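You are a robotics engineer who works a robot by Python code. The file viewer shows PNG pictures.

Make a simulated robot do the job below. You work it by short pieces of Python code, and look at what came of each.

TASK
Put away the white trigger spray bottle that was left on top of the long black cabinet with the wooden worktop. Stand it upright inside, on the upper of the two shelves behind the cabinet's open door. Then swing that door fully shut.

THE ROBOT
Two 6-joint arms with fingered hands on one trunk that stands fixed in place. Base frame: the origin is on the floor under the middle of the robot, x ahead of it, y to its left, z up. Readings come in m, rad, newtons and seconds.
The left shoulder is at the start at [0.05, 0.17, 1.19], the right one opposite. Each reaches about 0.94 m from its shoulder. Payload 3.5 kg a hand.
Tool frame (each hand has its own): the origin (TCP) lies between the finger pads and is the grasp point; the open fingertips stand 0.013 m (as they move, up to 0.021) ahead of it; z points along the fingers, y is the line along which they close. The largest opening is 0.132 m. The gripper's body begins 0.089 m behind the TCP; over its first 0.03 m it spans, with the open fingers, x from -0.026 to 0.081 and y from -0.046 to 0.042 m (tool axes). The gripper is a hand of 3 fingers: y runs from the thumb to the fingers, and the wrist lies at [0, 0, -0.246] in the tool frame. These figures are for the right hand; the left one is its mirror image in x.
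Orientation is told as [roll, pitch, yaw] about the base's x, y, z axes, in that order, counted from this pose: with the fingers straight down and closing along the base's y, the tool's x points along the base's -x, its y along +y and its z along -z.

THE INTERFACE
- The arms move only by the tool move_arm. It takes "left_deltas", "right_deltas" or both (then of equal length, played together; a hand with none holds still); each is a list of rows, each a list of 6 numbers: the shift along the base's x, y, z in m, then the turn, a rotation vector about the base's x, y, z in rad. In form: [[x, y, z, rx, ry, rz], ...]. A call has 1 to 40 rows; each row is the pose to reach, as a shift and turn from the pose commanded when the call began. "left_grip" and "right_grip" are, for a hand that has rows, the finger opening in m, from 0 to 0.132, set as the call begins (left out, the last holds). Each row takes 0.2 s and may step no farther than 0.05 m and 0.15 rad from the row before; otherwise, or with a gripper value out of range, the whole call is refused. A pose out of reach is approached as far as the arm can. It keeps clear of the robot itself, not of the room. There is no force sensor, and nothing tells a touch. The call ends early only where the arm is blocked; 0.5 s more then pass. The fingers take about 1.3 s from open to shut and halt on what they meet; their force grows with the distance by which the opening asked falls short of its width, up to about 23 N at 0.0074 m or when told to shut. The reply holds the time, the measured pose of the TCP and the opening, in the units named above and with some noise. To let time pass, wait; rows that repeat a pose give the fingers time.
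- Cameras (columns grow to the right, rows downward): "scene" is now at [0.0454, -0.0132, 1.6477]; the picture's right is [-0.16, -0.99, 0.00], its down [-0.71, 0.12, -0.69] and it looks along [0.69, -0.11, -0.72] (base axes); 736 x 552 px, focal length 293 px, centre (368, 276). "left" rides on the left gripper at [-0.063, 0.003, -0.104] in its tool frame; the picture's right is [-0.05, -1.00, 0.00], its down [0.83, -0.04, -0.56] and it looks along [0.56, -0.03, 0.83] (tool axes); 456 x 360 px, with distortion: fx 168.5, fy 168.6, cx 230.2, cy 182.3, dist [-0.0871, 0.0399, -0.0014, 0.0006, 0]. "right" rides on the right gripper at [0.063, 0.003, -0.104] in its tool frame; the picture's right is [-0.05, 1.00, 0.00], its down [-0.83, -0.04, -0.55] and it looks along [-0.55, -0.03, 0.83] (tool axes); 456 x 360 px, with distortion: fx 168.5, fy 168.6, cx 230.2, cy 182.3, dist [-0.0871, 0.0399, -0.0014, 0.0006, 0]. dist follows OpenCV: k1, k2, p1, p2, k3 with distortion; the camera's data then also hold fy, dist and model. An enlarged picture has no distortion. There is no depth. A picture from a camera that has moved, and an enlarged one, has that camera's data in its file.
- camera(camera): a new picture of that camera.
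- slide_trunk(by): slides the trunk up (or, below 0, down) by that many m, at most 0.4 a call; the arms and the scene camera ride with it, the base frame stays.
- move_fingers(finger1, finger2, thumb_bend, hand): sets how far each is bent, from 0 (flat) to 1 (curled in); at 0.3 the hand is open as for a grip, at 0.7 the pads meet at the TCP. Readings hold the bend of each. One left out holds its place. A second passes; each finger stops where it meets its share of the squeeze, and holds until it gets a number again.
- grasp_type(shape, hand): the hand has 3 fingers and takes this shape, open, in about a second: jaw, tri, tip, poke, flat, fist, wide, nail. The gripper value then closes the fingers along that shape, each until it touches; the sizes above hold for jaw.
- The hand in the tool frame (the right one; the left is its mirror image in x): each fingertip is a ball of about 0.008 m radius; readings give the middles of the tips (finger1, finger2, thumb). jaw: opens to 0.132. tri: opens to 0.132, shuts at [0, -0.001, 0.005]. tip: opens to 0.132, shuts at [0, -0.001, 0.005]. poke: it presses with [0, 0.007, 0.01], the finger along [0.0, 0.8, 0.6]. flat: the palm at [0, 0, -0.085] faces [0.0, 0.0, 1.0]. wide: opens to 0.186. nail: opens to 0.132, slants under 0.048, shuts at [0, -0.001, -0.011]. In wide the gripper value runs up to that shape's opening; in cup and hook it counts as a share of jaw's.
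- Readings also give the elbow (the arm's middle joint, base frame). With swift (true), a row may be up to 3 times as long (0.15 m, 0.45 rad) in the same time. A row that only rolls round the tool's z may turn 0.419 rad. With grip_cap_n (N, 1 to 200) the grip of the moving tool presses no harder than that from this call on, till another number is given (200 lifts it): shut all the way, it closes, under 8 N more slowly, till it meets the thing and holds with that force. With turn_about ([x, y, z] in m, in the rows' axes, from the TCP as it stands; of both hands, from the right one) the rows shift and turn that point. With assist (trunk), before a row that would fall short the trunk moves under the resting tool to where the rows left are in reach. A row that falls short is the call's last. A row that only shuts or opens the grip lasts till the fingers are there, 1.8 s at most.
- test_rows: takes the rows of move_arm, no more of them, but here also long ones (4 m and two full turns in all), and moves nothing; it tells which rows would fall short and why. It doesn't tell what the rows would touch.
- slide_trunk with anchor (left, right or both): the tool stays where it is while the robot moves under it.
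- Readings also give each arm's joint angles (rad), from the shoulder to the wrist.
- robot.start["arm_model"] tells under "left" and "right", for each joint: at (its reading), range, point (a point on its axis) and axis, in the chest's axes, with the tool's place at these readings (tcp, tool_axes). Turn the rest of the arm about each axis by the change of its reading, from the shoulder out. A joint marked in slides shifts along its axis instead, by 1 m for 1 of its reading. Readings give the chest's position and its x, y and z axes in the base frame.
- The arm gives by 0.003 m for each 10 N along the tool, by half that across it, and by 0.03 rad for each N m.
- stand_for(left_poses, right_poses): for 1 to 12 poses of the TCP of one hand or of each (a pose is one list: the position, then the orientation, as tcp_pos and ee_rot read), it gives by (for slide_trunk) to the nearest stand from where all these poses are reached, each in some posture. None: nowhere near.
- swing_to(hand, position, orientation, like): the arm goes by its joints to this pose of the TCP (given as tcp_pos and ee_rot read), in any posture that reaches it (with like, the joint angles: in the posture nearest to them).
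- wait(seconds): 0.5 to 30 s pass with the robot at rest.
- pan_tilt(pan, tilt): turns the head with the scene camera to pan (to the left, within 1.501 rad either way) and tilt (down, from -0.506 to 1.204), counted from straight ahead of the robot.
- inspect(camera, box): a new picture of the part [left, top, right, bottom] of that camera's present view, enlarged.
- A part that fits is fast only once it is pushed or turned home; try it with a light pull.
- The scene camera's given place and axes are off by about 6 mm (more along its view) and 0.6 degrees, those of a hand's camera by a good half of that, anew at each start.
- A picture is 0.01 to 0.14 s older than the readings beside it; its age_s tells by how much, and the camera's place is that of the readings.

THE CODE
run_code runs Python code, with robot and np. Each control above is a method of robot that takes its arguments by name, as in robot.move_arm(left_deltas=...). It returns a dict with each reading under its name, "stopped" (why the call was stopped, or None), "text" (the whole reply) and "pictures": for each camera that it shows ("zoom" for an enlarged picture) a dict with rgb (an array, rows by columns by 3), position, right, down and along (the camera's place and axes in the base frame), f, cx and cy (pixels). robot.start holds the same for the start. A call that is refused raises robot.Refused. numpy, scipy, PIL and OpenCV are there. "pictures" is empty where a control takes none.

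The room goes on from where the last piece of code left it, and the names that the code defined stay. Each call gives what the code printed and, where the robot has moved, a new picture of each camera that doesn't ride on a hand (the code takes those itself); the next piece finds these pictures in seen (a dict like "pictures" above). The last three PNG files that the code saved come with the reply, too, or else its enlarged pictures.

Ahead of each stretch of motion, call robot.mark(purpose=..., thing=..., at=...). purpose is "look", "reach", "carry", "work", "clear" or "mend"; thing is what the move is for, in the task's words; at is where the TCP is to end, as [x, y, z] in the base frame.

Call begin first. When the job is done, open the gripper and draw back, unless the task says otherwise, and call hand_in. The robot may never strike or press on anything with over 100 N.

Request:
begin()

```text
The code runs in /workdir/runs/start0.
t: 0.0
left_tcp_pos: [0.6848, 0.1706, 1.0873]
left_ee_rot: [0.001, 0.0, -0.001]
left_opening: 0.1319
left_shape: jaw
left_bend: [0.3, 0.3, 0.3]
left_fingertips: [[-0.0116, 0.0748, 0.0053], [0.0117, 0.0744, 0.0053], [-0.0005, -0.0751, 0.0038]]
left_joint angles: [0.0, 1.798, 0.0, 0.229, 0.0, -1.798, 1.571]
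left_elbow: [0.5838, 0.1734, 1.3137]
right_tcp_pos: [0.663, -0.0126, 1.0794]
right_ee_rot: [-0.002, 0.0, 0.001]
right_opening: 0.1316
right_shape: jaw
right_bend: [0.3, 0.3, 0.3]
right_fingertips: [[0.0126, 0.0749, 0.005], [-0.0121, 0.0737, 0.0052], [0.0004, -0.0753, 0.0035]]
right_joint angles: [-0.25, 1.784, 0.0, 0.227, 0.0, -1.784, -1.321]
right_elbow: [0.5667, -0.0412, 1.3059]
trunk travel left (down, up): [-0.675, 0.035]
chest position: [0.0017, -0.0001, 1.1898]
chest axes: [[1.0, 0.0, -0.0012], [0.0, 1.0, -0.0002], [0.0012, 0.0002, 1.0]]
head pan, tilt: [-0.161, 0.803]
at 0 s; pictures: scene
```

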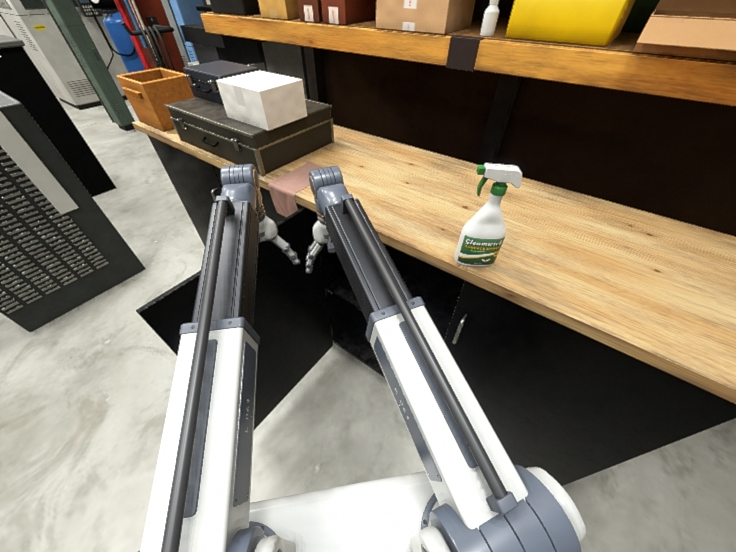

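```python
import json, numpy as np
from PIL import Image
print(robot.start.keys())
print(json.dumps(robot.start['arm_model'], default=lambda o: np.asarray(o).tolist())[:4000])
s=robot.start['pictures']['scene']
print({k:v for k,v in s.items() if k!='rgb'})
rl=robot.camera(camera='left'); rr=robot.camera(camera='right')
for n,r in (('left',rl),('right',rr)):
    p=r['pictures'][n]
    print({k:v for k,v in p.items() if k!='rgb'})
    Image.fromarray(p['rgb']).resize((912,720),Image.LANCZOS).save(n+'.png')
Image.fromarray(s['rgb']).resize((1472,1104),Image.LANCZOS).save('scene.png')
```

```text
dict_keys(['stopped', 'text', 't', 'left_tcp_pos', 'left_ee_rot', 'left_opening', 'left_shape', 'left_bend', 'left_fingertips', 'left_joint angles', 'left_elbow', 'right_tcp_pos', 'right_ee_rot', 'right_opening', 'right_shape', 'right_bend', 'right_fingertips', 'right_joint angles', 'right_elbow', 'trunk travel left (down, up)', 'chest position', 'chest axes', 'head pan, tilt', 'pictures', 'arm_model'])
{"left": {"at": [0.0, 1.79786, 0.0, 0.22881, 0.0, -1.79751, 1.5708], "range": [[-1.8675, 1.8675], [0.66323, 2.40855], [0.0, 0.0], [0.0, 0.27925], [-2.86234, 2.86234], [-2.00713, 2.00713], [-3.00197, 3.00197]], "point": [[0.0487, 0.1698, -0.1292], [0.0486, 0.1698, 0.0008], [0.3408, 0.1698, 0.0687], [0.5832, 0.1697, 0.1251], [0.5832, 0.1697, 0.1251], [0.6806, 0.1697, 0.1477], [0.6807, 0.1698, 0.0827]], "axis": [[-0.0012, -0.0002, 1.0], [0.0, -1.0, -0.0002], [0.0, 0.0, 0.0], [0.9741, 0.0, 0.2263], [-0.9741, 0.0, -0.2263], [0.0, -1.0, -0.0002], [-0.0016, -0.0002, 1.0]], "slides": [false, false, false, true, false, false, false], "tcp": [0.681, 0.1698, -0.0987], "tool_axes": [[-1.0, 0.0001, -0.0016], [0.0001, 1.0, 0.0002], [0.0016, 0.0002, -1.0]]}, "right": {"at": [-0.25011, 1.78425, 0.0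, 0.22637, 0.0, -1.78373, -1.32069], "range": [[-1.8675, 1.8675], [0.66323, 2.40855], [0.0, 0.0], [0.0, 0.27925], [-2.86234, 2.86234], [-2.00713, 2.00713], [-3.00197, 3.00197]], "point": [[0.0487, -0.1702, -0.1292], [0.0486, -0.1702, 0.0008], [0.3326, -0.0977, 0.0647], [0.5659, -0.0381, 0.1171], [0.5659, -0.0381, 0.1171], [0.6605, -0.0139, 0.1384], [0.6606, -0.0139, 0.0734]], "axis": [[0.0012, 0.0002, -1.0], [0.2475, -0.9689, 0.0001], [0.0, 0.0, 0.0], [0.9467, 0.2419, 0.213], [0.9467, 0.2419, 0.213], [0.2475, -0.9689, 0.0002], [0.0016, 0.0002, -1.0]], "slides": [false, false, false, true, false, false, false], "tcp": [0.6609, -0.0138, -0.1079], "tool_axes": [[-1.0, 0.0, -0.0016], [0.0, 1.0, 0.0002], [0.0016, 0.0002, -1.0]]}}
{'position': array([ 0.0454, -0.0132,  1.6477]), 'right': array([-1.603e-01, -9.871e-01,  4.000e-04]), 'down': array([-0.7104,  0.1151, -0.6943]), 'along': array([ 0.6853, -0.1116, -0.7196]), 'f': 292.8, 'cx': 368.0, 'cy': 276.0, 'age_s': 0.09}
{'position': array([0.746 , 0.1738, 1.1929]), 'right': array([ 0.0511, -0.9987,  0.0013]), 'down': array([-0.83  , -0.0418,  0.5564]), 'along': array([-0.5555, -0.0295, -0.831 ]), 'f': 168.5, 'cx': 230.2, 'cy': 182.3, 'fy': 168.6, 'dist': array([-0.0871,  0.0399, -0.0014,  0.0006,  0.    ]), 'model': 'radial', 'age_s': 0.094}
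{'position': array([ 0.5998, -0.0102,  1.1821]), 'right': array([ 5.150e-02,  9.987e-01, -6.000e-04]), 'down': array([ 0.8305, -0.0425,  0.5553]), 'along': array([ 0.5546, -0.0291, -0.8317]), 'f': 168.5, 'cx': 230.2, 'cy': 182.3, 'fy': 168.6, 'dist': array([-0.0871,  0.0399, -0.0014,  0.0006,  0.    ]), 'model': 'radial', 'age_s': 0.094}
at 0 s; pictures: left.png, right.png, scene.png
```

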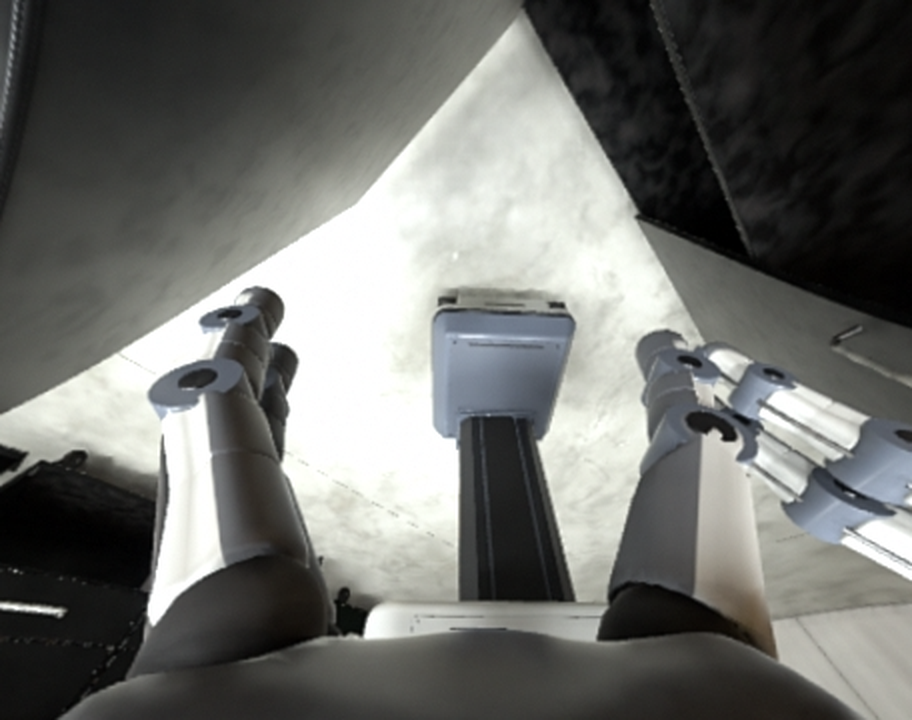

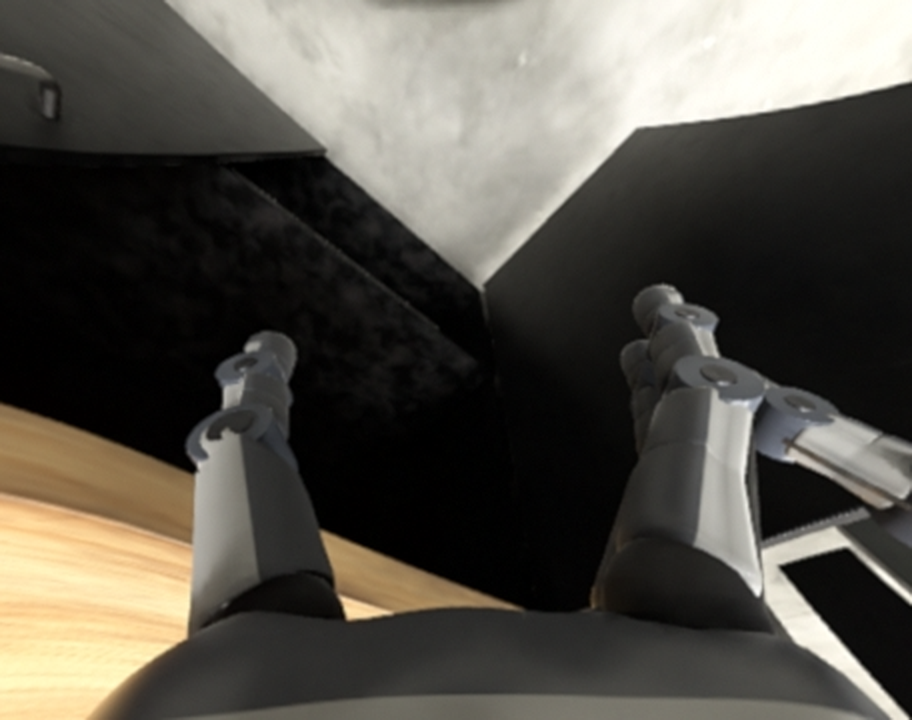

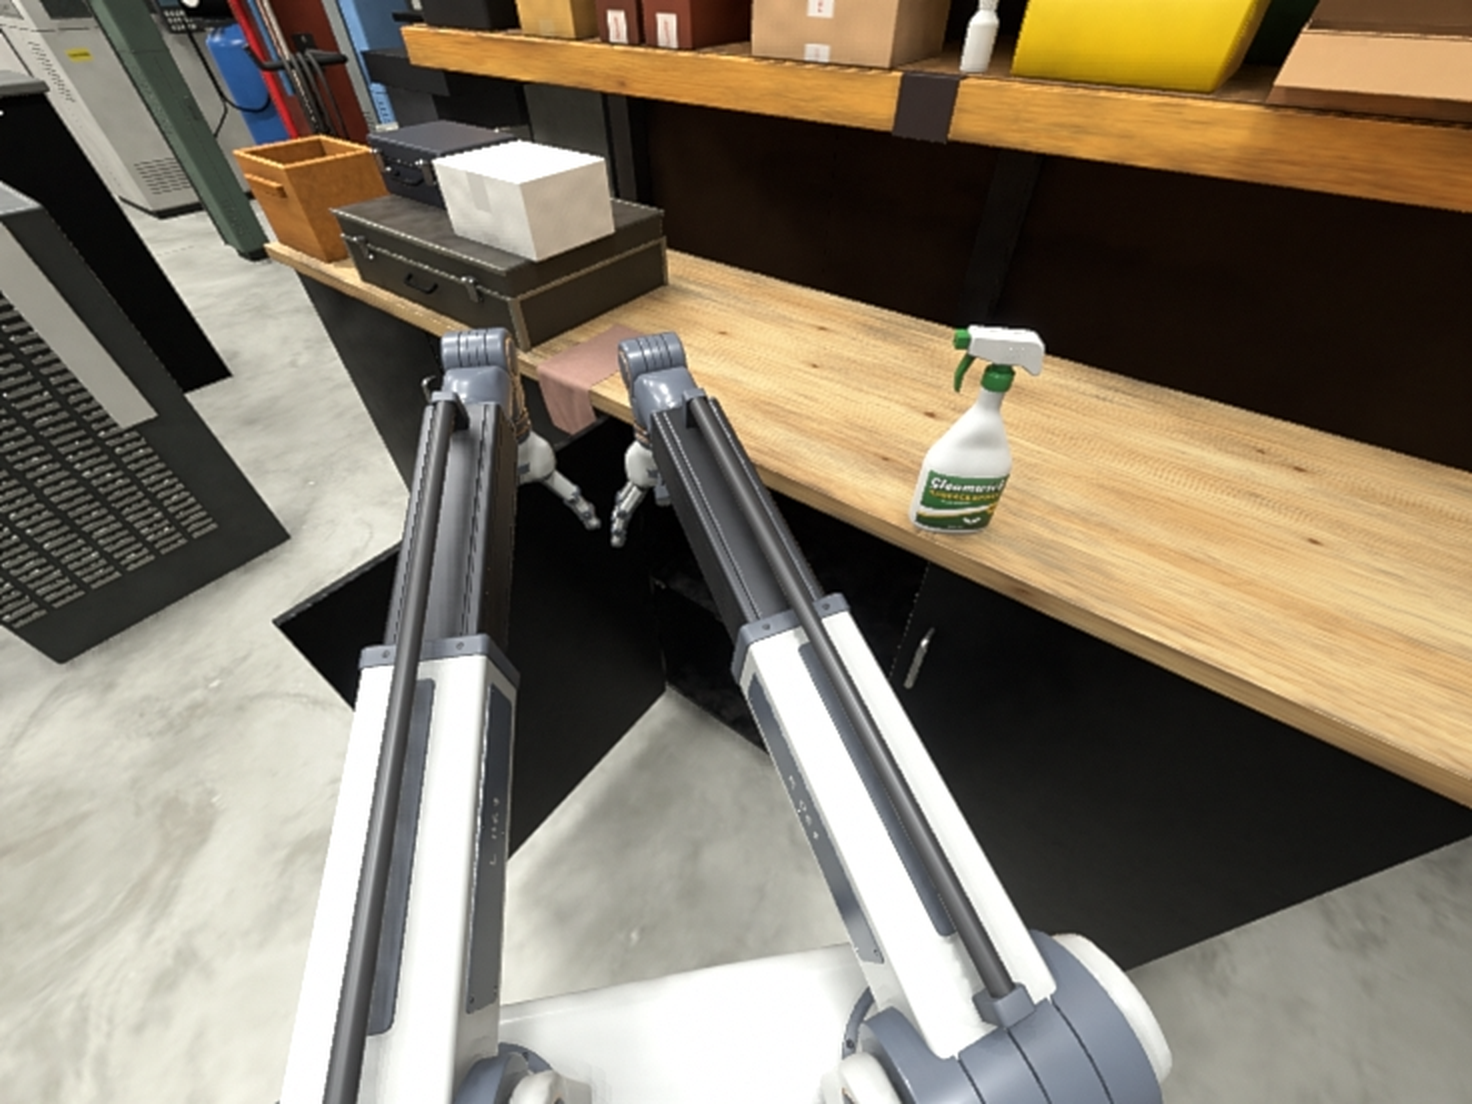

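```python
import cv2
def gam(rgb,g=0.45):
    return (255*(np.asarray(rgb)/255.)**g).astype(np.uint8)
S0=robot.camera(camera='scene')['pictures']['scene']
L0=rl['pictures']['left']; R0=rr['pictures']['right']
z1=robot.inspect(camera='scene',box=[430,150,550,280])['pictures']['zoom']
print({k:v for k,v in z1.items() if k!='rgb'}, z1['rgb'].shape)
Image.fromarray(z1['rgb']).save('z1.png')
z2=robot.inspect(camera='scene',box=[230,180,510,440])['pictures']['zoom']
print({k:v for k,v in z2.items() if k!='rgb'}, z2['rgb'].shape)
Image.fromarray(gam(z2['rgb'])).save('z2.png')
z3=robot.inspect(camera='right',box=[0,0,456,360])['pictures']['zoom']
print({k:v for k,v in z3.items() if k!='rgb'}, z3['rgb'].shape)
Image.fromarray(gam(z3['rgb'])).save('z3.png')
```

```text
{'position': array([ 0.0454, -0.0132,  1.6477]), 'right': array([-1.603e-01, -9.871e-01,  4.000e-04]), 'down': array([-0.7104,  0.1151, -0.6943]), 'along': array([ 0.6853, -0.1116, -0.7196]), 'f': 1243.2, 'cx': -150.0, 'cy': 535.0, 'age_s': 0.09} (552, 736, 3)
{'position': array([ 0.0454, -0.0132,  1.6477]), 'right': array([-1.603e-01, -9.871e-01,  4.000e-04]), 'down': array([-0.7104,  0.1151, -0.6943]), 'along': array([ 0.6853, -0.1116, -0.7196]), 'f': 621.6, 'cx': 363.8, 'cy': 203.8, 'age_s': 0.09} (552, 736, 3)
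{'position': array([ 0.5998, -0.0102,  1.1821]), 'right': array([ 5.150e-02,  9.987e-01, -6.000e-04]), 'down': array([ 0.8305, -0.0425,  0.5553]), 'along': array([ 0.5546, -0.0291, -0.8317]), 'f': 160.6, 'cx': 230.1, 'cy': 181.1, 'age_s': 0.094} (360, 456, 3)
at 0 s; pictures: z1.png, z2.png, z3.png
```

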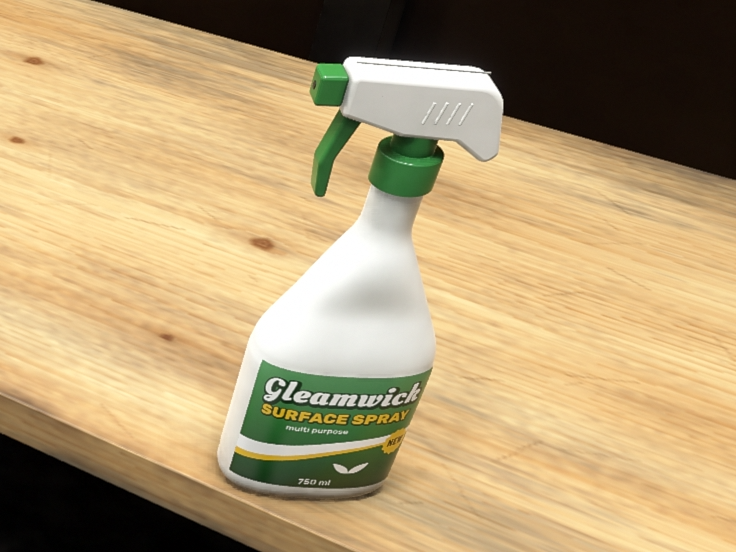

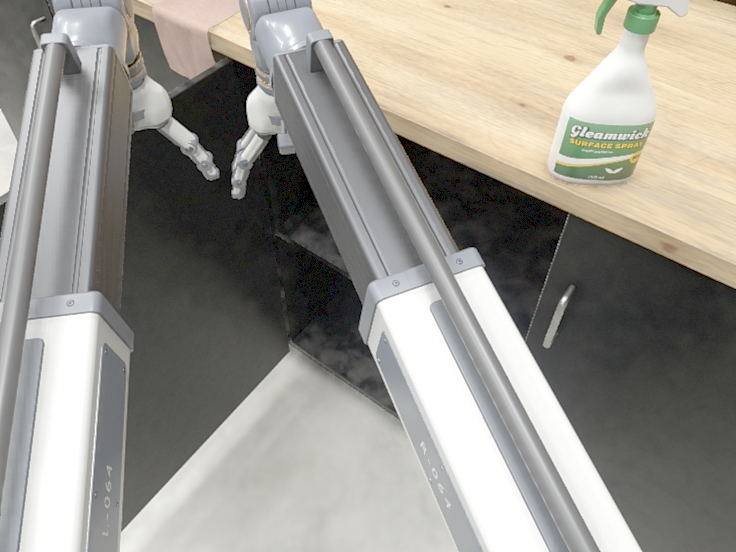

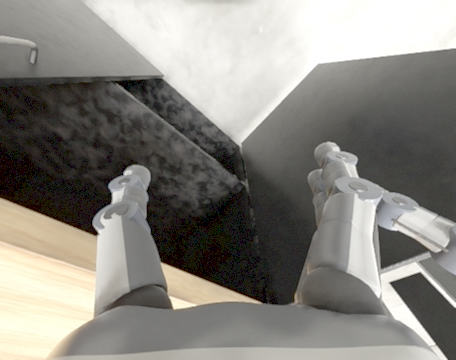

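```python
def avg(cam,n=8,box=None):
    acc=None
    for i in range(n):
        p=(robot.camera(camera=cam)['pictures'][cam] if box is None else robot.inspect(camera=cam,box=box)['pictures']['zoom'])
        acc=p['rgb'].astype(float) if acc is None else acc+p['rgb']
    p=dict(p); p['rgb']=acc/n
    return p
def ray(p,u,v):
    if p.get('dist') is not None:
        K=np.array([[p['f'],0,p['cx']],[0,p.get('fy',p['f']),p['cy']],[0,0,1.]])
        xy=cv2.undistortPointsIter(np.array([[[u,v]]],float),K,np.array(p['dist'],float),None,None,(3,100,1e-9))[0,0]
    else: xy=np.array([(u-p['cx'])/p['f'],(v-p['cy'])/p['f']])
    d=xy[0]*np.array(p['right'])+xy[1]*np.array(p['down'])+np.array(p['along'])
    return np.array(p['position']),d/np.linalg.norm(d)
def onz(p,u,v,z):
    o,d=ray(p,u,v); return o+d*(z-o[2])/d[2]
def onplane(p,u,v,p0,n):
    o,d=ray(p,u,v); return o+d*np.dot(np.array(p0)-o,n)/np.dot(d,n)
def tri(*obs):
    A=np.zeros((3,3));b=np.zeros(3);rs=[]
    for p,u,v in obs:
        o,d=ray(p,u,v);M=np.eye(3)-np.outer(d,d);A+=M;b+=M@o;rs.append((o,M))
    X=np.linalg.solve(A,b)
    return X,[round(float(np.linalg.norm(M@(X-o))),4) for o,M in rs]
def proj(p,X):
    d=np.asarray(X,float)-np.array(p['position'])
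    x=d@np.array(p['right']);y=d@np.array(p['down']);z=d@np.array(p['along'])
    x=x/z;y=y/z
    if p.get('dist') is not None:
        k1,k2,p1,p2,k3=p['dist'];r2=x*x+y*y;s=1+k1*r2+k2*r2*r2+k3*r2**3
        x,y=x*s+2*p1*x*y+p2*(r2+2*x*x),y*s+p1*(r2+2*y*y)+2*p2*x*y
    return np.array([p['cx']+p['f']*x,p['cy']+p.get('fy',p['f'])*y]).T
def show(p,name,box=None,sc=3,g=0.5,grid=20,pts=(),lines=()):
    im=gam(p['rgb'],g);H,W=im.shape[:2]
    if box is None: box=[0,0,W,H]
    l,t,r,b=box
    im=cv2.resize(im[t:b,l:r],None,fx=sc,fy=sc,interpolation=cv2.INTER_CUBIC)
    im=np.ascontiguousarray(im)
    f=lambda u,v:(int(round((u-l+0.5)*sc-0.5)),int(round((v-t+0.5)*sc-0.5)))
    if grid:
        for u in range((l+grid-1)//grid*grid,r,grid):
            x=f(u,t)[0];cv2.line(im,(x,0),(x,8),(255,255,0),1);cv2.putText(im,str(u),(x-10,20),0,0.35,(255,255,0),1)
            for v in range((t+grid-1)//grid*grid,b,grid): cv2.circle(im,f(u,v),1,(0,255,255),-1)
        for v in range((t+grid-1)//grid*grid,b,grid):
            y=f(l,v)[1];cv2.line(im,(0,y),(8,y),(255,255,0),1);cv2.putText(im,str(v),(10,y+4),0,0.35,(255,255,0),1)
    for X in pts: cv2.circle(im,f(*proj(p,X)),3,(255,0,0),1)
    for A,B in lines:
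        P=np.linspace(A,B,30)
        P=P[(P-np.array(p['position']))@np.array(p['along'])>0.02]
        q=[proj(p,X) for X in P]
        q=[f(*w) if abs(w).max()<3000 else None for w in q]
        for a,c in zip(q[:-1],q[1:]):
            if a and c: cv2.line(im,a,c,(255,0,0),1)
    Image.fromarray(im).save(name)
S0=avg('scene');L0=avg('left');R0=avg('right')
show(L0,'L0.png',sc=3,g=0.6);show(R0,'R0.png',sc=3);show(S0,'S0.png',box=[100,140,560,460],sc=3)
print(robot.camera(camera='scene')['t'])
```

```text
Traceback (most recent call last):
  File "code3", line 57, in <module>
    print(robot.camera(camera='scene')['t'])
          ~~~~~~~~~~~~~~~~~~~~~~~~~~~~^^^^^
KeyError: 't'
at 0 s; pictures: L0.png, R0.png, S0.png
```

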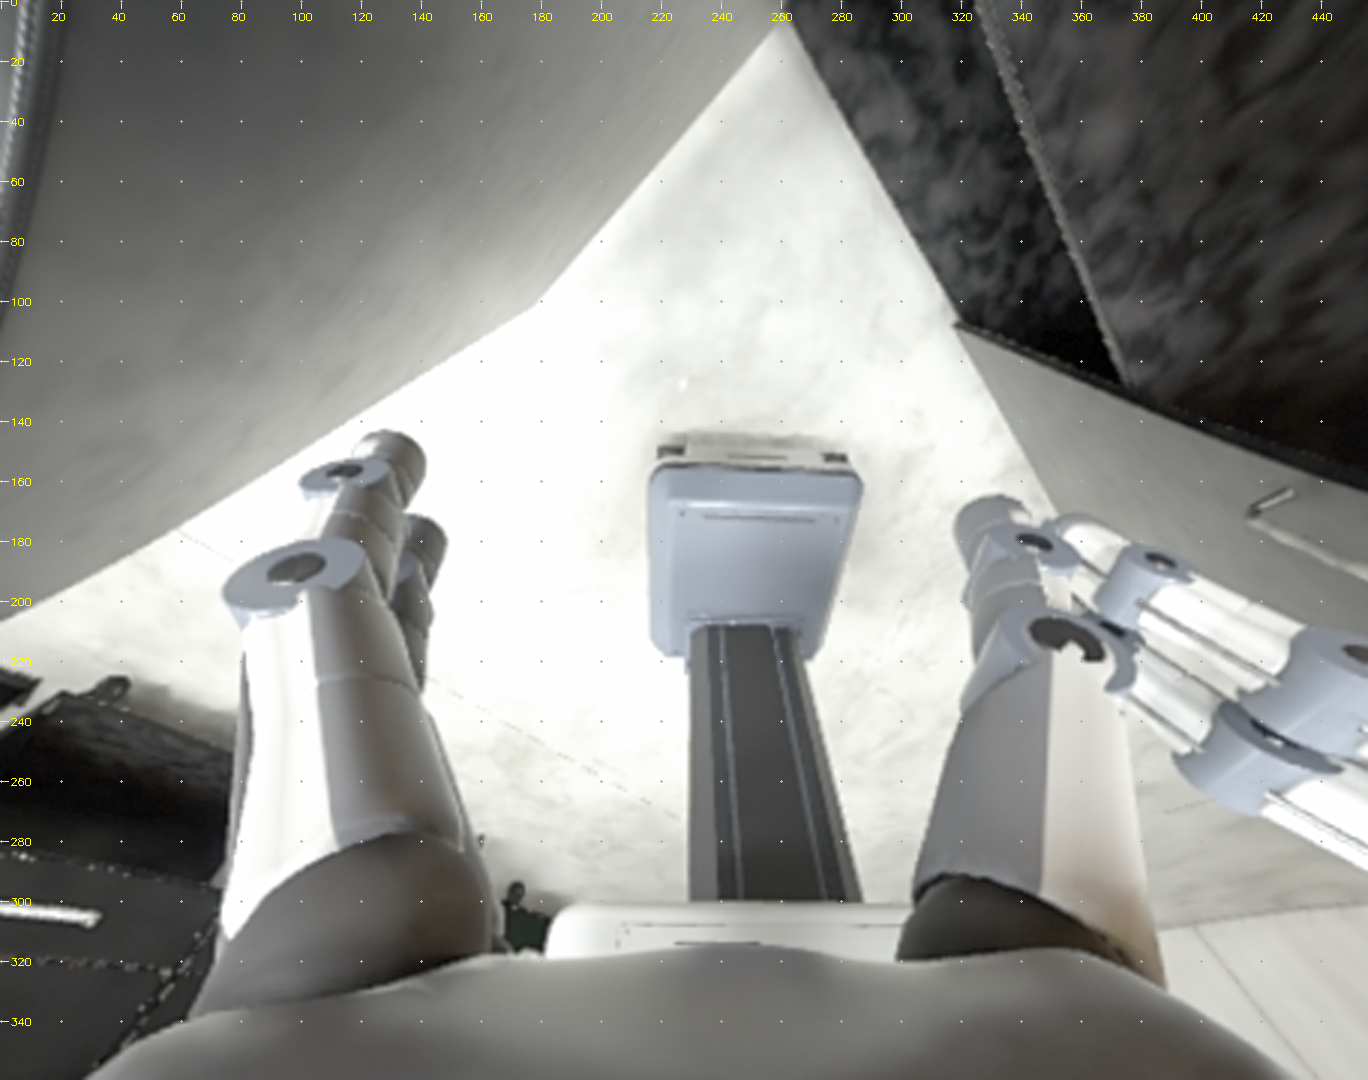

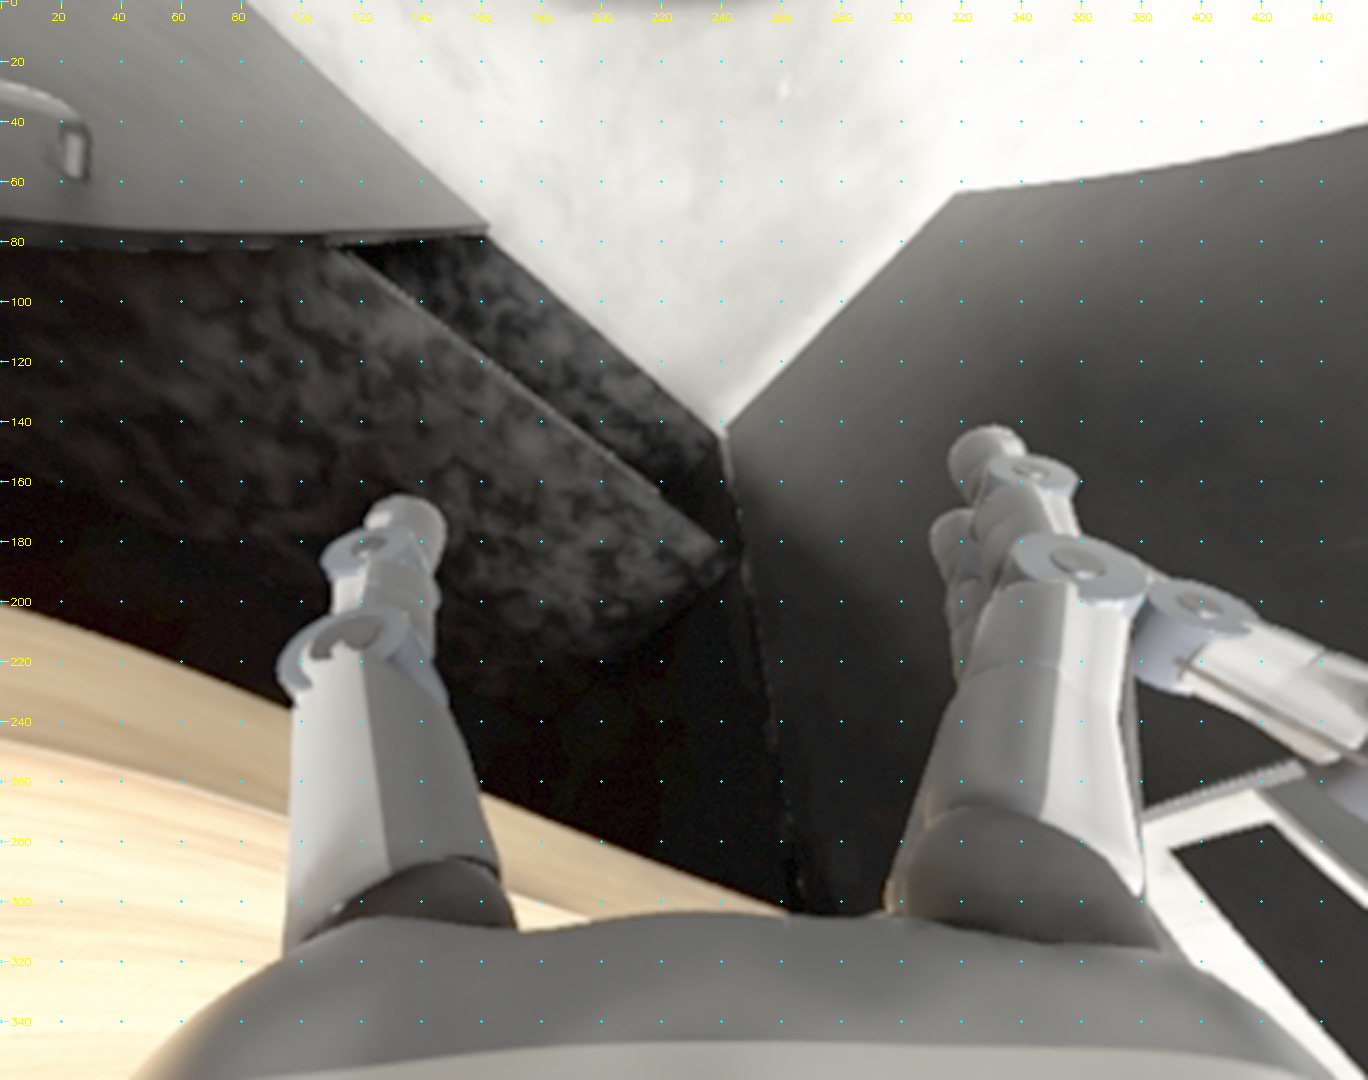

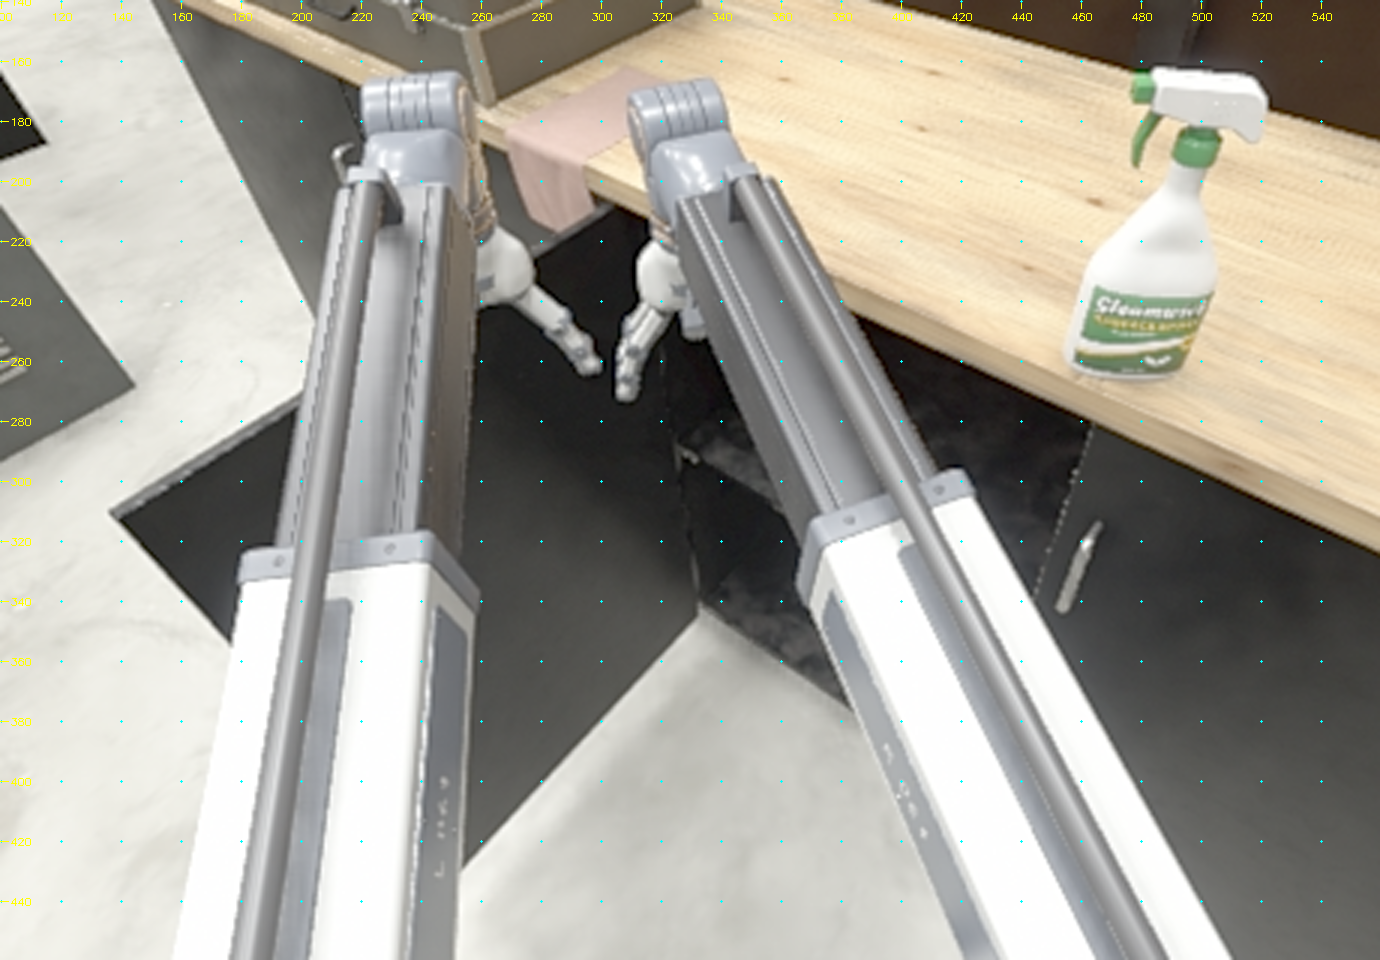

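```python
np.set_printoptions(precision=3,suppress=True,linewidth=160)
print('hinge bottom',tri((S0,332.5,344.5),(R0,241,143),(L0,261,6)))
print('door free bottom',tri((R0,318,64),(L0,179.5,101)))
print('right door bottom',tri((R0,162,75),(L0,318,109)))
print('handle lower',tri((R0,24,40),(L0,416,172),(S0,454,342)))
print('shelf left',tri((R0,240,183),(S0,327,290)))
def plane_of(p,a,b):
    o,d1=ray(p,*a);o,d2=ray(p,*b);n=np.cross(d1,d2);n/=np.linalg.norm(n);return o,n
def line3(*pl):
    N=np.array([n for o,n in pl]);c=np.array([o@n for o,n in pl])
    d=np.linalg.svd(N)[2][-1]
    X=np.linalg.lstsq(np.vstack([N,d]),np.r_[c,0],rcond=None)[0]
    return X,d
def hline(pls):
    # horizontal line: for each z the traces
    pass
print('shelf edge',line3(plane_of(R0,(115,84),(219,164)),plane_of(L0,(326,3),(375,127))))
print('shelf edge',line3(plane_of(R0,(115,84),(219,164)),plane_of(L0,(326,3),(375,127)),plane_of(S0,(330,292),(360,310))))
print('bottom edge',line3(plane_of(R0,(163,79),(238,143)),plane_of(L0,(263,10),(317,106)),plane_of(S0,(335,343),(381,375))))
print('worktop lower edge',line3(plane_of(R0,(2,201),(258,303)),plane_of(S0,(385,244),(558,323))))
print('worktop upper edge',line3(plane_of(R0,(2,247),(190,305)),plane_of(S0,(385,234),(558,310))))
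print('door top',line3(plane_of(R0,(382,269),(430,254)),plane_of(S0,(139,312),(303,209))))
for z in (0,0.02,0.05):
    print(z,onz(S0,332.5,344.5,z),onz(S0,255,427,z),onz(S0,565,484,z),onz(S0,735,417,z))
z1=avg('scene',4,[430,150,550,280]);show(z1,'z1.png',sc=2,g=0.9,grid=40)
z4=avg('scene',4,[100,260,240,365]);show(z4,'z4.png',sc=1,g=0.5,grid=40)
z5=avg('scene',8,[280,170,400,260]);show(z5,'z5.png',sc=1,g=0.5,grid=40)
```

```text
hinge bottom (array([1.03 , 0.043, 0.043]), [0.0087, 0.0005, 0.0089])
door free bottom (array([0.579, 0.481, 0.062]), [0.0021, 0.0021])
right door bottom (array([ 0.584, -0.404,  0.058]), [0.0025, 0.0025])
handle lower (array([ 0.53 , -0.394,  0.771]), [0.0044, 0.0044, 0.0066])
shelf left (array([1.024, 0.023, 0.555]), [0.0109, 0.0109])
shelf edge (array([ 0.519, -0.475,  0.569]), array([-0.731, -0.675,  0.104]))
shelf edge (array([ 0.542, -0.547,  0.421]), array([-0.654, -0.746, -0.128]))
bottom edge (array([ 0.549, -0.498, -0.071]), array([-0.676, -0.726, -0.128]))
worktop lower edge (array([ 0.443, -0.437,  1.08 ]), array([-0.724, -0.689,  0.018]))
worktop upper edge (array([ 0.451, -0.453,  1.102]), array([-0.715, -0.699,  0.006]))
door top (array([0.532, 0.517, 1.062]), array([-0.713,  0.701,  0.016]))
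0 [1.051 0.052 0.   ] [0.628 0.489 0.   ] [ 0.144 -0.956  0.   ] [ 0.268 -2.036  0.   ]
0.02 [1.039 0.051 0.02 ] [0.62  0.483 0.02 ] [ 0.143 -0.945  0.02 ] [ 0.265 -2.012  0.02 ]
0.05 [1.021 0.05  0.05 ] [0.61  0.474 0.05 ] [ 0.141 -0.928  0.05 ] [ 0.261 -1.975  0.05 ]
at 0 s; pictures: z1.png, z4.png, z5.png
```

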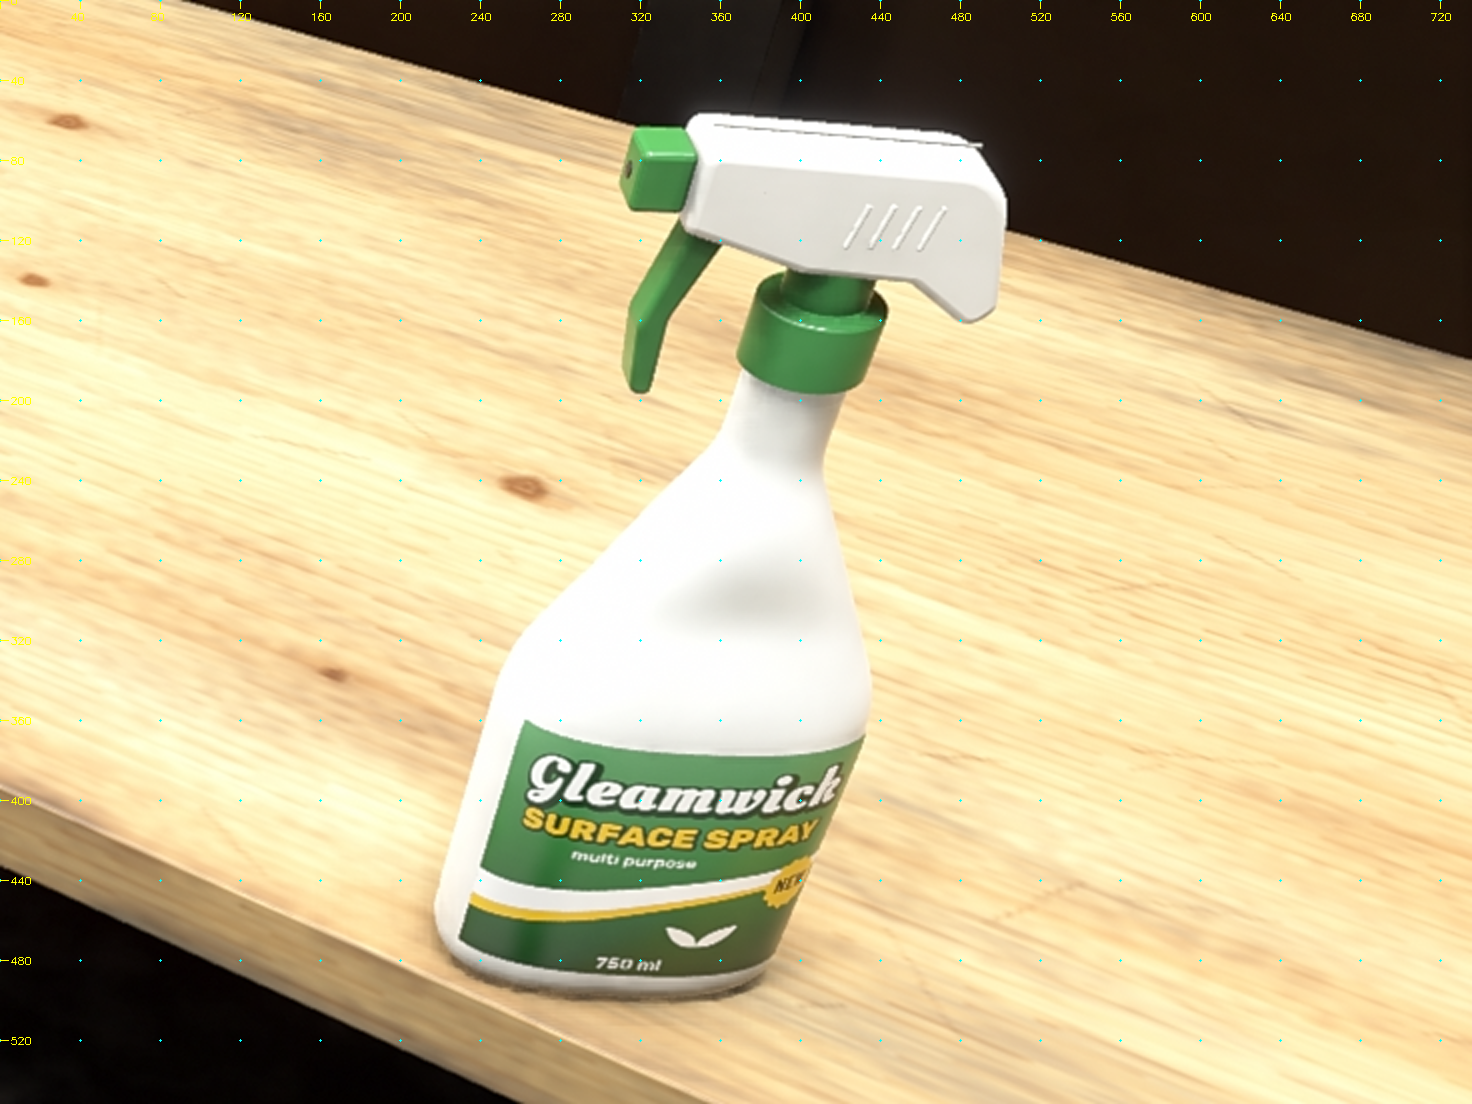

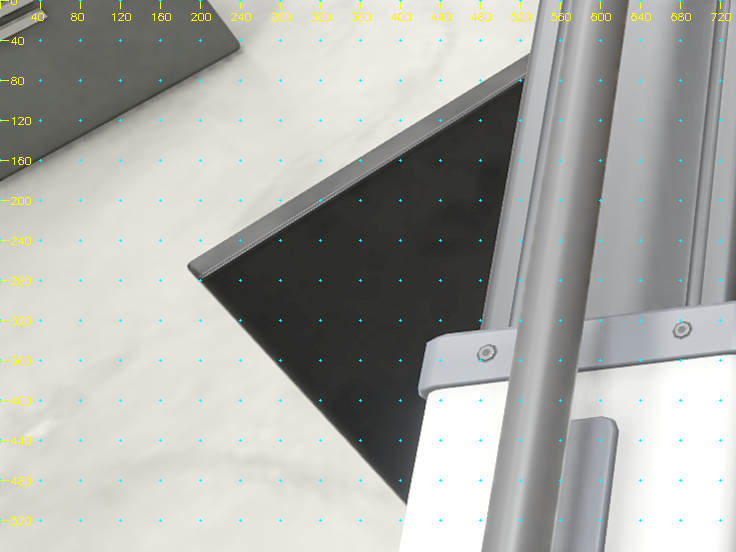

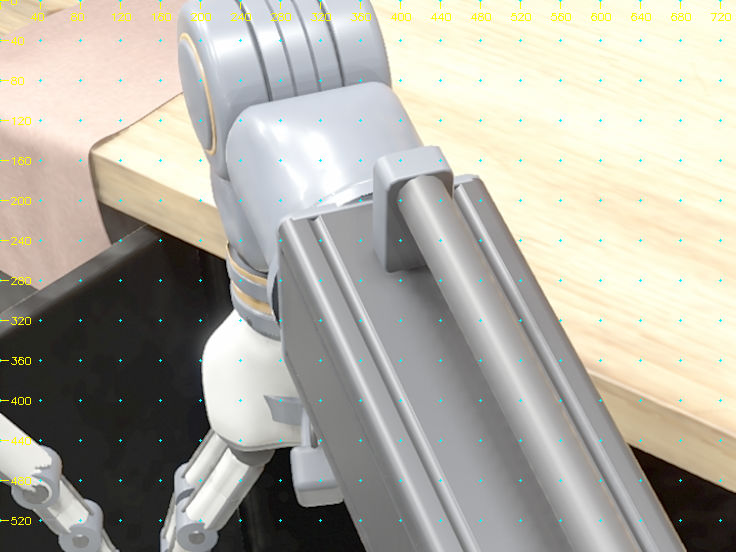

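```python
A_=np.array([1,1,0])/2**.5; N_=np.array([1,-1,0])/2**.5
an=lambda X:np.array([np.dot(X,A_),np.dot(X,N_),X[2]])
ZT=1.102
base=[(222,478),(232,488),(250,493),(280,497),(310,499),(340,499),(360,497),(375,492),(384,482)]
for u,v in base: print(onz(z1,u,v,ZT))
# neck axis
o=z1['position']
for nm,(u,v) in dict(cap=(406,165),neck=(388,225),top=(418,66),bodymid=(343,345),low=(308,465)).items():
    o,d=ray(z1,u,v);print(nm,'azimuth',np.degrees(np.arctan2(d[1],d[0])),'slope',d[2]/np.hypot(d[0],d[1]))
for z in (1.33,1.35,1.37):
    a=onz(z1,357,62,z);b=onz(z1,490,72,z);print(z,a,b,np.degrees(np.arctan2(*(b-a)[1::-1])),np.linalg.norm(b-a))
for z in (1.18,1.19):
    print([onz(z1,u,v,z) for u,v in [(262,360),(290,370),(340,376),(390,376),(420,372),(432,367)]])
print(an(onz(z1,0,393,ZT)),an(onz(z1,335,550,ZT)))
for u,v in [(135,122),(200,156),(385,234),(558,310),(735,389)]: print(onz(S0,u,v,ZT),an(onz(S0,u,v,ZT)))
```

```text
[ 0.577 -0.34   1.102]
[ 0.567 -0.343  1.102]
[ 0.561 -0.353  1.102]
[ 0.555 -0.37   1.102]
[ 0.55  -0.388  1.102]
[ 0.547 -0.406  1.102]
[ 0.547 -0.42   1.102]
[ 0.549 -0.431  1.102]
[ 0.557 -0.441  1.102]
cap azimuth -35.44594204423273 slope -0.506336409897836
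neck azimuth -35.585120844523345 slope -0.5601991249752654
top azimuth -34.551438698927264 slope -0.4281492074767208
bodymid azimuth -35.485037085256025 slope -0.6838458798754485
low azimuth -35.86905022558821 slope -0.8275256495908243
1.33 [ 0.667 -0.403  1.33 ] [ 0.643 -0.47   1.33 ] -108.99770227278485 0.07137135883054858
1.35 [ 0.627 -0.378  1.35 ] [ 0.606 -0.441  1.35 ] -108.99770227278492 0.06687835544178247
1.37 [ 0.588 -0.354  1.37 ] [ 0.568 -0.413  1.37 ] -108.99770227278495 0.062385352053016506
[array([ 0.596, -0.355,  1.18 ]), array([ 0.584, -0.368,  1.18 ]), array([ 0.574, -0.395,  1.18 ]), array([ 0.569, -0.425,  1.18 ]), array([ 0.57 , -0.444,  1.18 ]), array([ 0.573, -0.454,  1.18 ])]
[array([ 0.584, -0.348,  1.19 ]), array([ 0.573, -0.361,  1.19 ]), array([ 0.563, -0.387,  1.19 ]), array([ 0.558, -0.416,  1.19 ]), array([ 0.559, -0.435,  1.19 ]), array([ 0.562, -0.444,  1.19 ])]
[0.326 0.639 1.102] [0.086 0.63  1.102]
[1.871 0.93  1.102] [1.981 0.665 1.102]
[1.385 0.498 1.102] [1.331 0.627 1.102]
[ 0.73  -0.176  1.102] [0.392 0.641 1.102]
[ 0.386 -0.517  1.102] [-0.093  0.638  1.102]
[ 0.162 -0.734  1.102] [-0.405  0.634  1.102]
at 0 s; pictures: none, as the robot has not moved
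```

```python
from scipy.spatial.transform import Rotation as Rot, Slerp
from scipy.optimize import least_squares
RD=np.diag([-1.,1,-1])
def rpy2R(e): return Rot.from_euler('xyz',e).as_matrix()@RD
def R2rpy(R): return Rot.from_matrix(R@RD.T).as_euler('xyz')
AM=robot.start['arm_model']
CH0=np.array(robot.start['chest position']); CAX=np.array(robot.start['chest axes']).T
def fk(h,q,ch=CH0,full=False):
    m=AM[h];R=np.eye(3);t=np.zeros(3);pts=[]
    for i in range(7):
        ax=np.array(m['axis'][i],float);p=np.array(m['point'][i]);d=q[i]-m['at'][i]
        if np.linalg.norm(ax)>0.5:
            ax/=np.linalg.norm(ax)
            if m['slides'][i]: t=t+R@ax*d
            else:
                Ri=Rot.from_rotvec(ax*d).as_matrix();t=t+R@(p-Ri@p);R=R@Ri
        pts.append(ch+CAX@(R@p+t))
    P=ch+CAX@(R@np.array(m['tcp'])+t);Rt=CAX@R@np.array(m['tool_axes']).T
    return (P,Rt,pts) if full else (P,Rt)
IDX=[0,1,3,4,5,6]
def ik(h,P,R,q0,ch=CH0):
    q0=np.array(q0,float)
    def f(x):
        q=np.zeros(7);q[IDX]=x;p,r=fk(h,q,ch)
        return np.r_[p-P,0.3*Rot.from_matrix(r@R.T).as_rotvec()]
    s=least_squares(f,q0[IDX]);q=np.zeros(7);q[IDX]=s.x
    return q
def inlim(h,q):
    r=np.array(AM[h]['range']);return all(r[i,0]<=q[i]<=r[i,1] for i in IDX)
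def side(yaw,dn=0,up=1):
    y=np.radians(yaw);d=np.radians(dn)
    z=np.array([np.cos(y)*np.cos(d),np.sin(y)*np.cos(d),-np.sin(d)])
    x=np.array([0,0,1.])*up;x=x-z*(x@z);x/=np.linalg.norm(x)
    return np.c_[x,np.cross(z,x),z]
def xyz(a,n,z): return a*A_+n*N_+np.array([0,0,z])
qR0=np.array(robot.start['right_joint angles']);qL0=np.array(robot.start['left_joint angles'])
print(fk('right',qR0)[0],robot.start['right_tcp_pos'])
B=np.array([0.581,-0.398,ZT])
for dn in (0,10):
    Rg=side(-109,dn);Pg=B+[0,0,0.075]
    qg=ik('right',Pg,Rg,[0,1.57,0,0.2,-1.57,-1.9,0]);print('grasp',qg,inlim('right',qg))
    Rp=side(-104,dn);Pp=Pg-0.105*Rp[:,2]
    qp=ik('right',Pp,Rp,qg);print('pre',Pp,qp,inlim('right',qp))
    ch=CH0+[0,0,-0.4]
    for a,n,yaw in [(0.40,0.83,-45),(0.35,0.85,-45),(0.35,0.85,-60),(0.35,0.52,-90),(0.30,0.52,-100),(0.35,0.52,-70)]:
        q=ik('right',xyz(a,n,0.64),side(yaw,dn),qg,ch);print(a,n,yaw,xyz(a,n,0.64),q,inlim('right',q))
print(robot.stand_for(right_poses=[list(Pg)+list(R2rpy(Rg))]))
```

```text
[ 0.663 -0.014  1.081] [0.663, -0.0126, 1.0794]
grasp [-0.009  1.549  0.     0.191 -1.563 -1.911 -3.118] False
pre [ 0.606 -0.296  1.177] [-0.182  1.549  0.     0.206 -1.561 -1.997 -3.118] False
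0.4 0.83 -45 [ 0.87  -0.304  0.64 ] [-0.063  1.342  0.     0.244 -1.768 -0.871 -2.841] True
0.35 0.85 -45 [ 0.849 -0.354  0.64 ] [ 0.014  1.334  0.     0.222 -1.807 -0.799 -2.809] True
0.35 0.85 -60 [ 0.849 -0.354  0.64 ] [-0.045  1.352  0.     0.272 -1.683 -1.104 -2.896] True
0.35 0.52 -90 [ 0.615 -0.12   0.64 ] [-0.483  1.339  0.     0.236 -1.451 -2.04  -2.881] False
0.3 0.52 -100 [ 0.58  -0.156  0.64 ] [-0.422  1.335  0.     0.225 -1.414 -2.149 -2.859] False
0.35 0.52 -70 [ 0.615 -0.12   0.64 ] [-0.53   1.307  0.     0.157 -1.523 -1.745 -2.874] True
grasp [-0.003  1.619  0.     0.19  -1.403 -1.908 -3.131] False
pre [ 0.606 -0.298  1.195] [-0.174  1.647  0.     0.206 -1.413 -1.996 -3.147] False
0.4 0.83 -45 [ 0.87  -0.304  0.64 ] [-0.058  1.406  0.     0.238 -1.484 -0.831 -3.077] False
0.35 0.85 -45 [ 0.849 -0.354  0.64 ] [ 0.019  1.401  0.     0.216 -1.496 -0.755 -3.078] False
0.35 0.85 -60 [ 0.849 -0.354  0.64 ] [-0.04   1.413  0.     0.266 -1.457 -1.07  -3.056] False
0.35 0.52 -90 [ 0.615 -0.12   0.64 ] [-0.478  1.403  0.     0.225 -1.296 -2.002 -2.871] True
0.3 0.52 -100 [ 0.58  -0.156  0.64 ] [-0.418  1.4    0.     0.215 -1.258 -2.108 -2.831] False
0.35 0.52 -70 [ 0.615 -0.12   0.64 ] [-0.523  1.38   0.     0.147 -1.364 -1.706 -2.921] True
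{'stopped': None, 'text': 'by: 0.0', 'by': 0.0, 'pictures': {}}
at 0 s; pictures: scene
```

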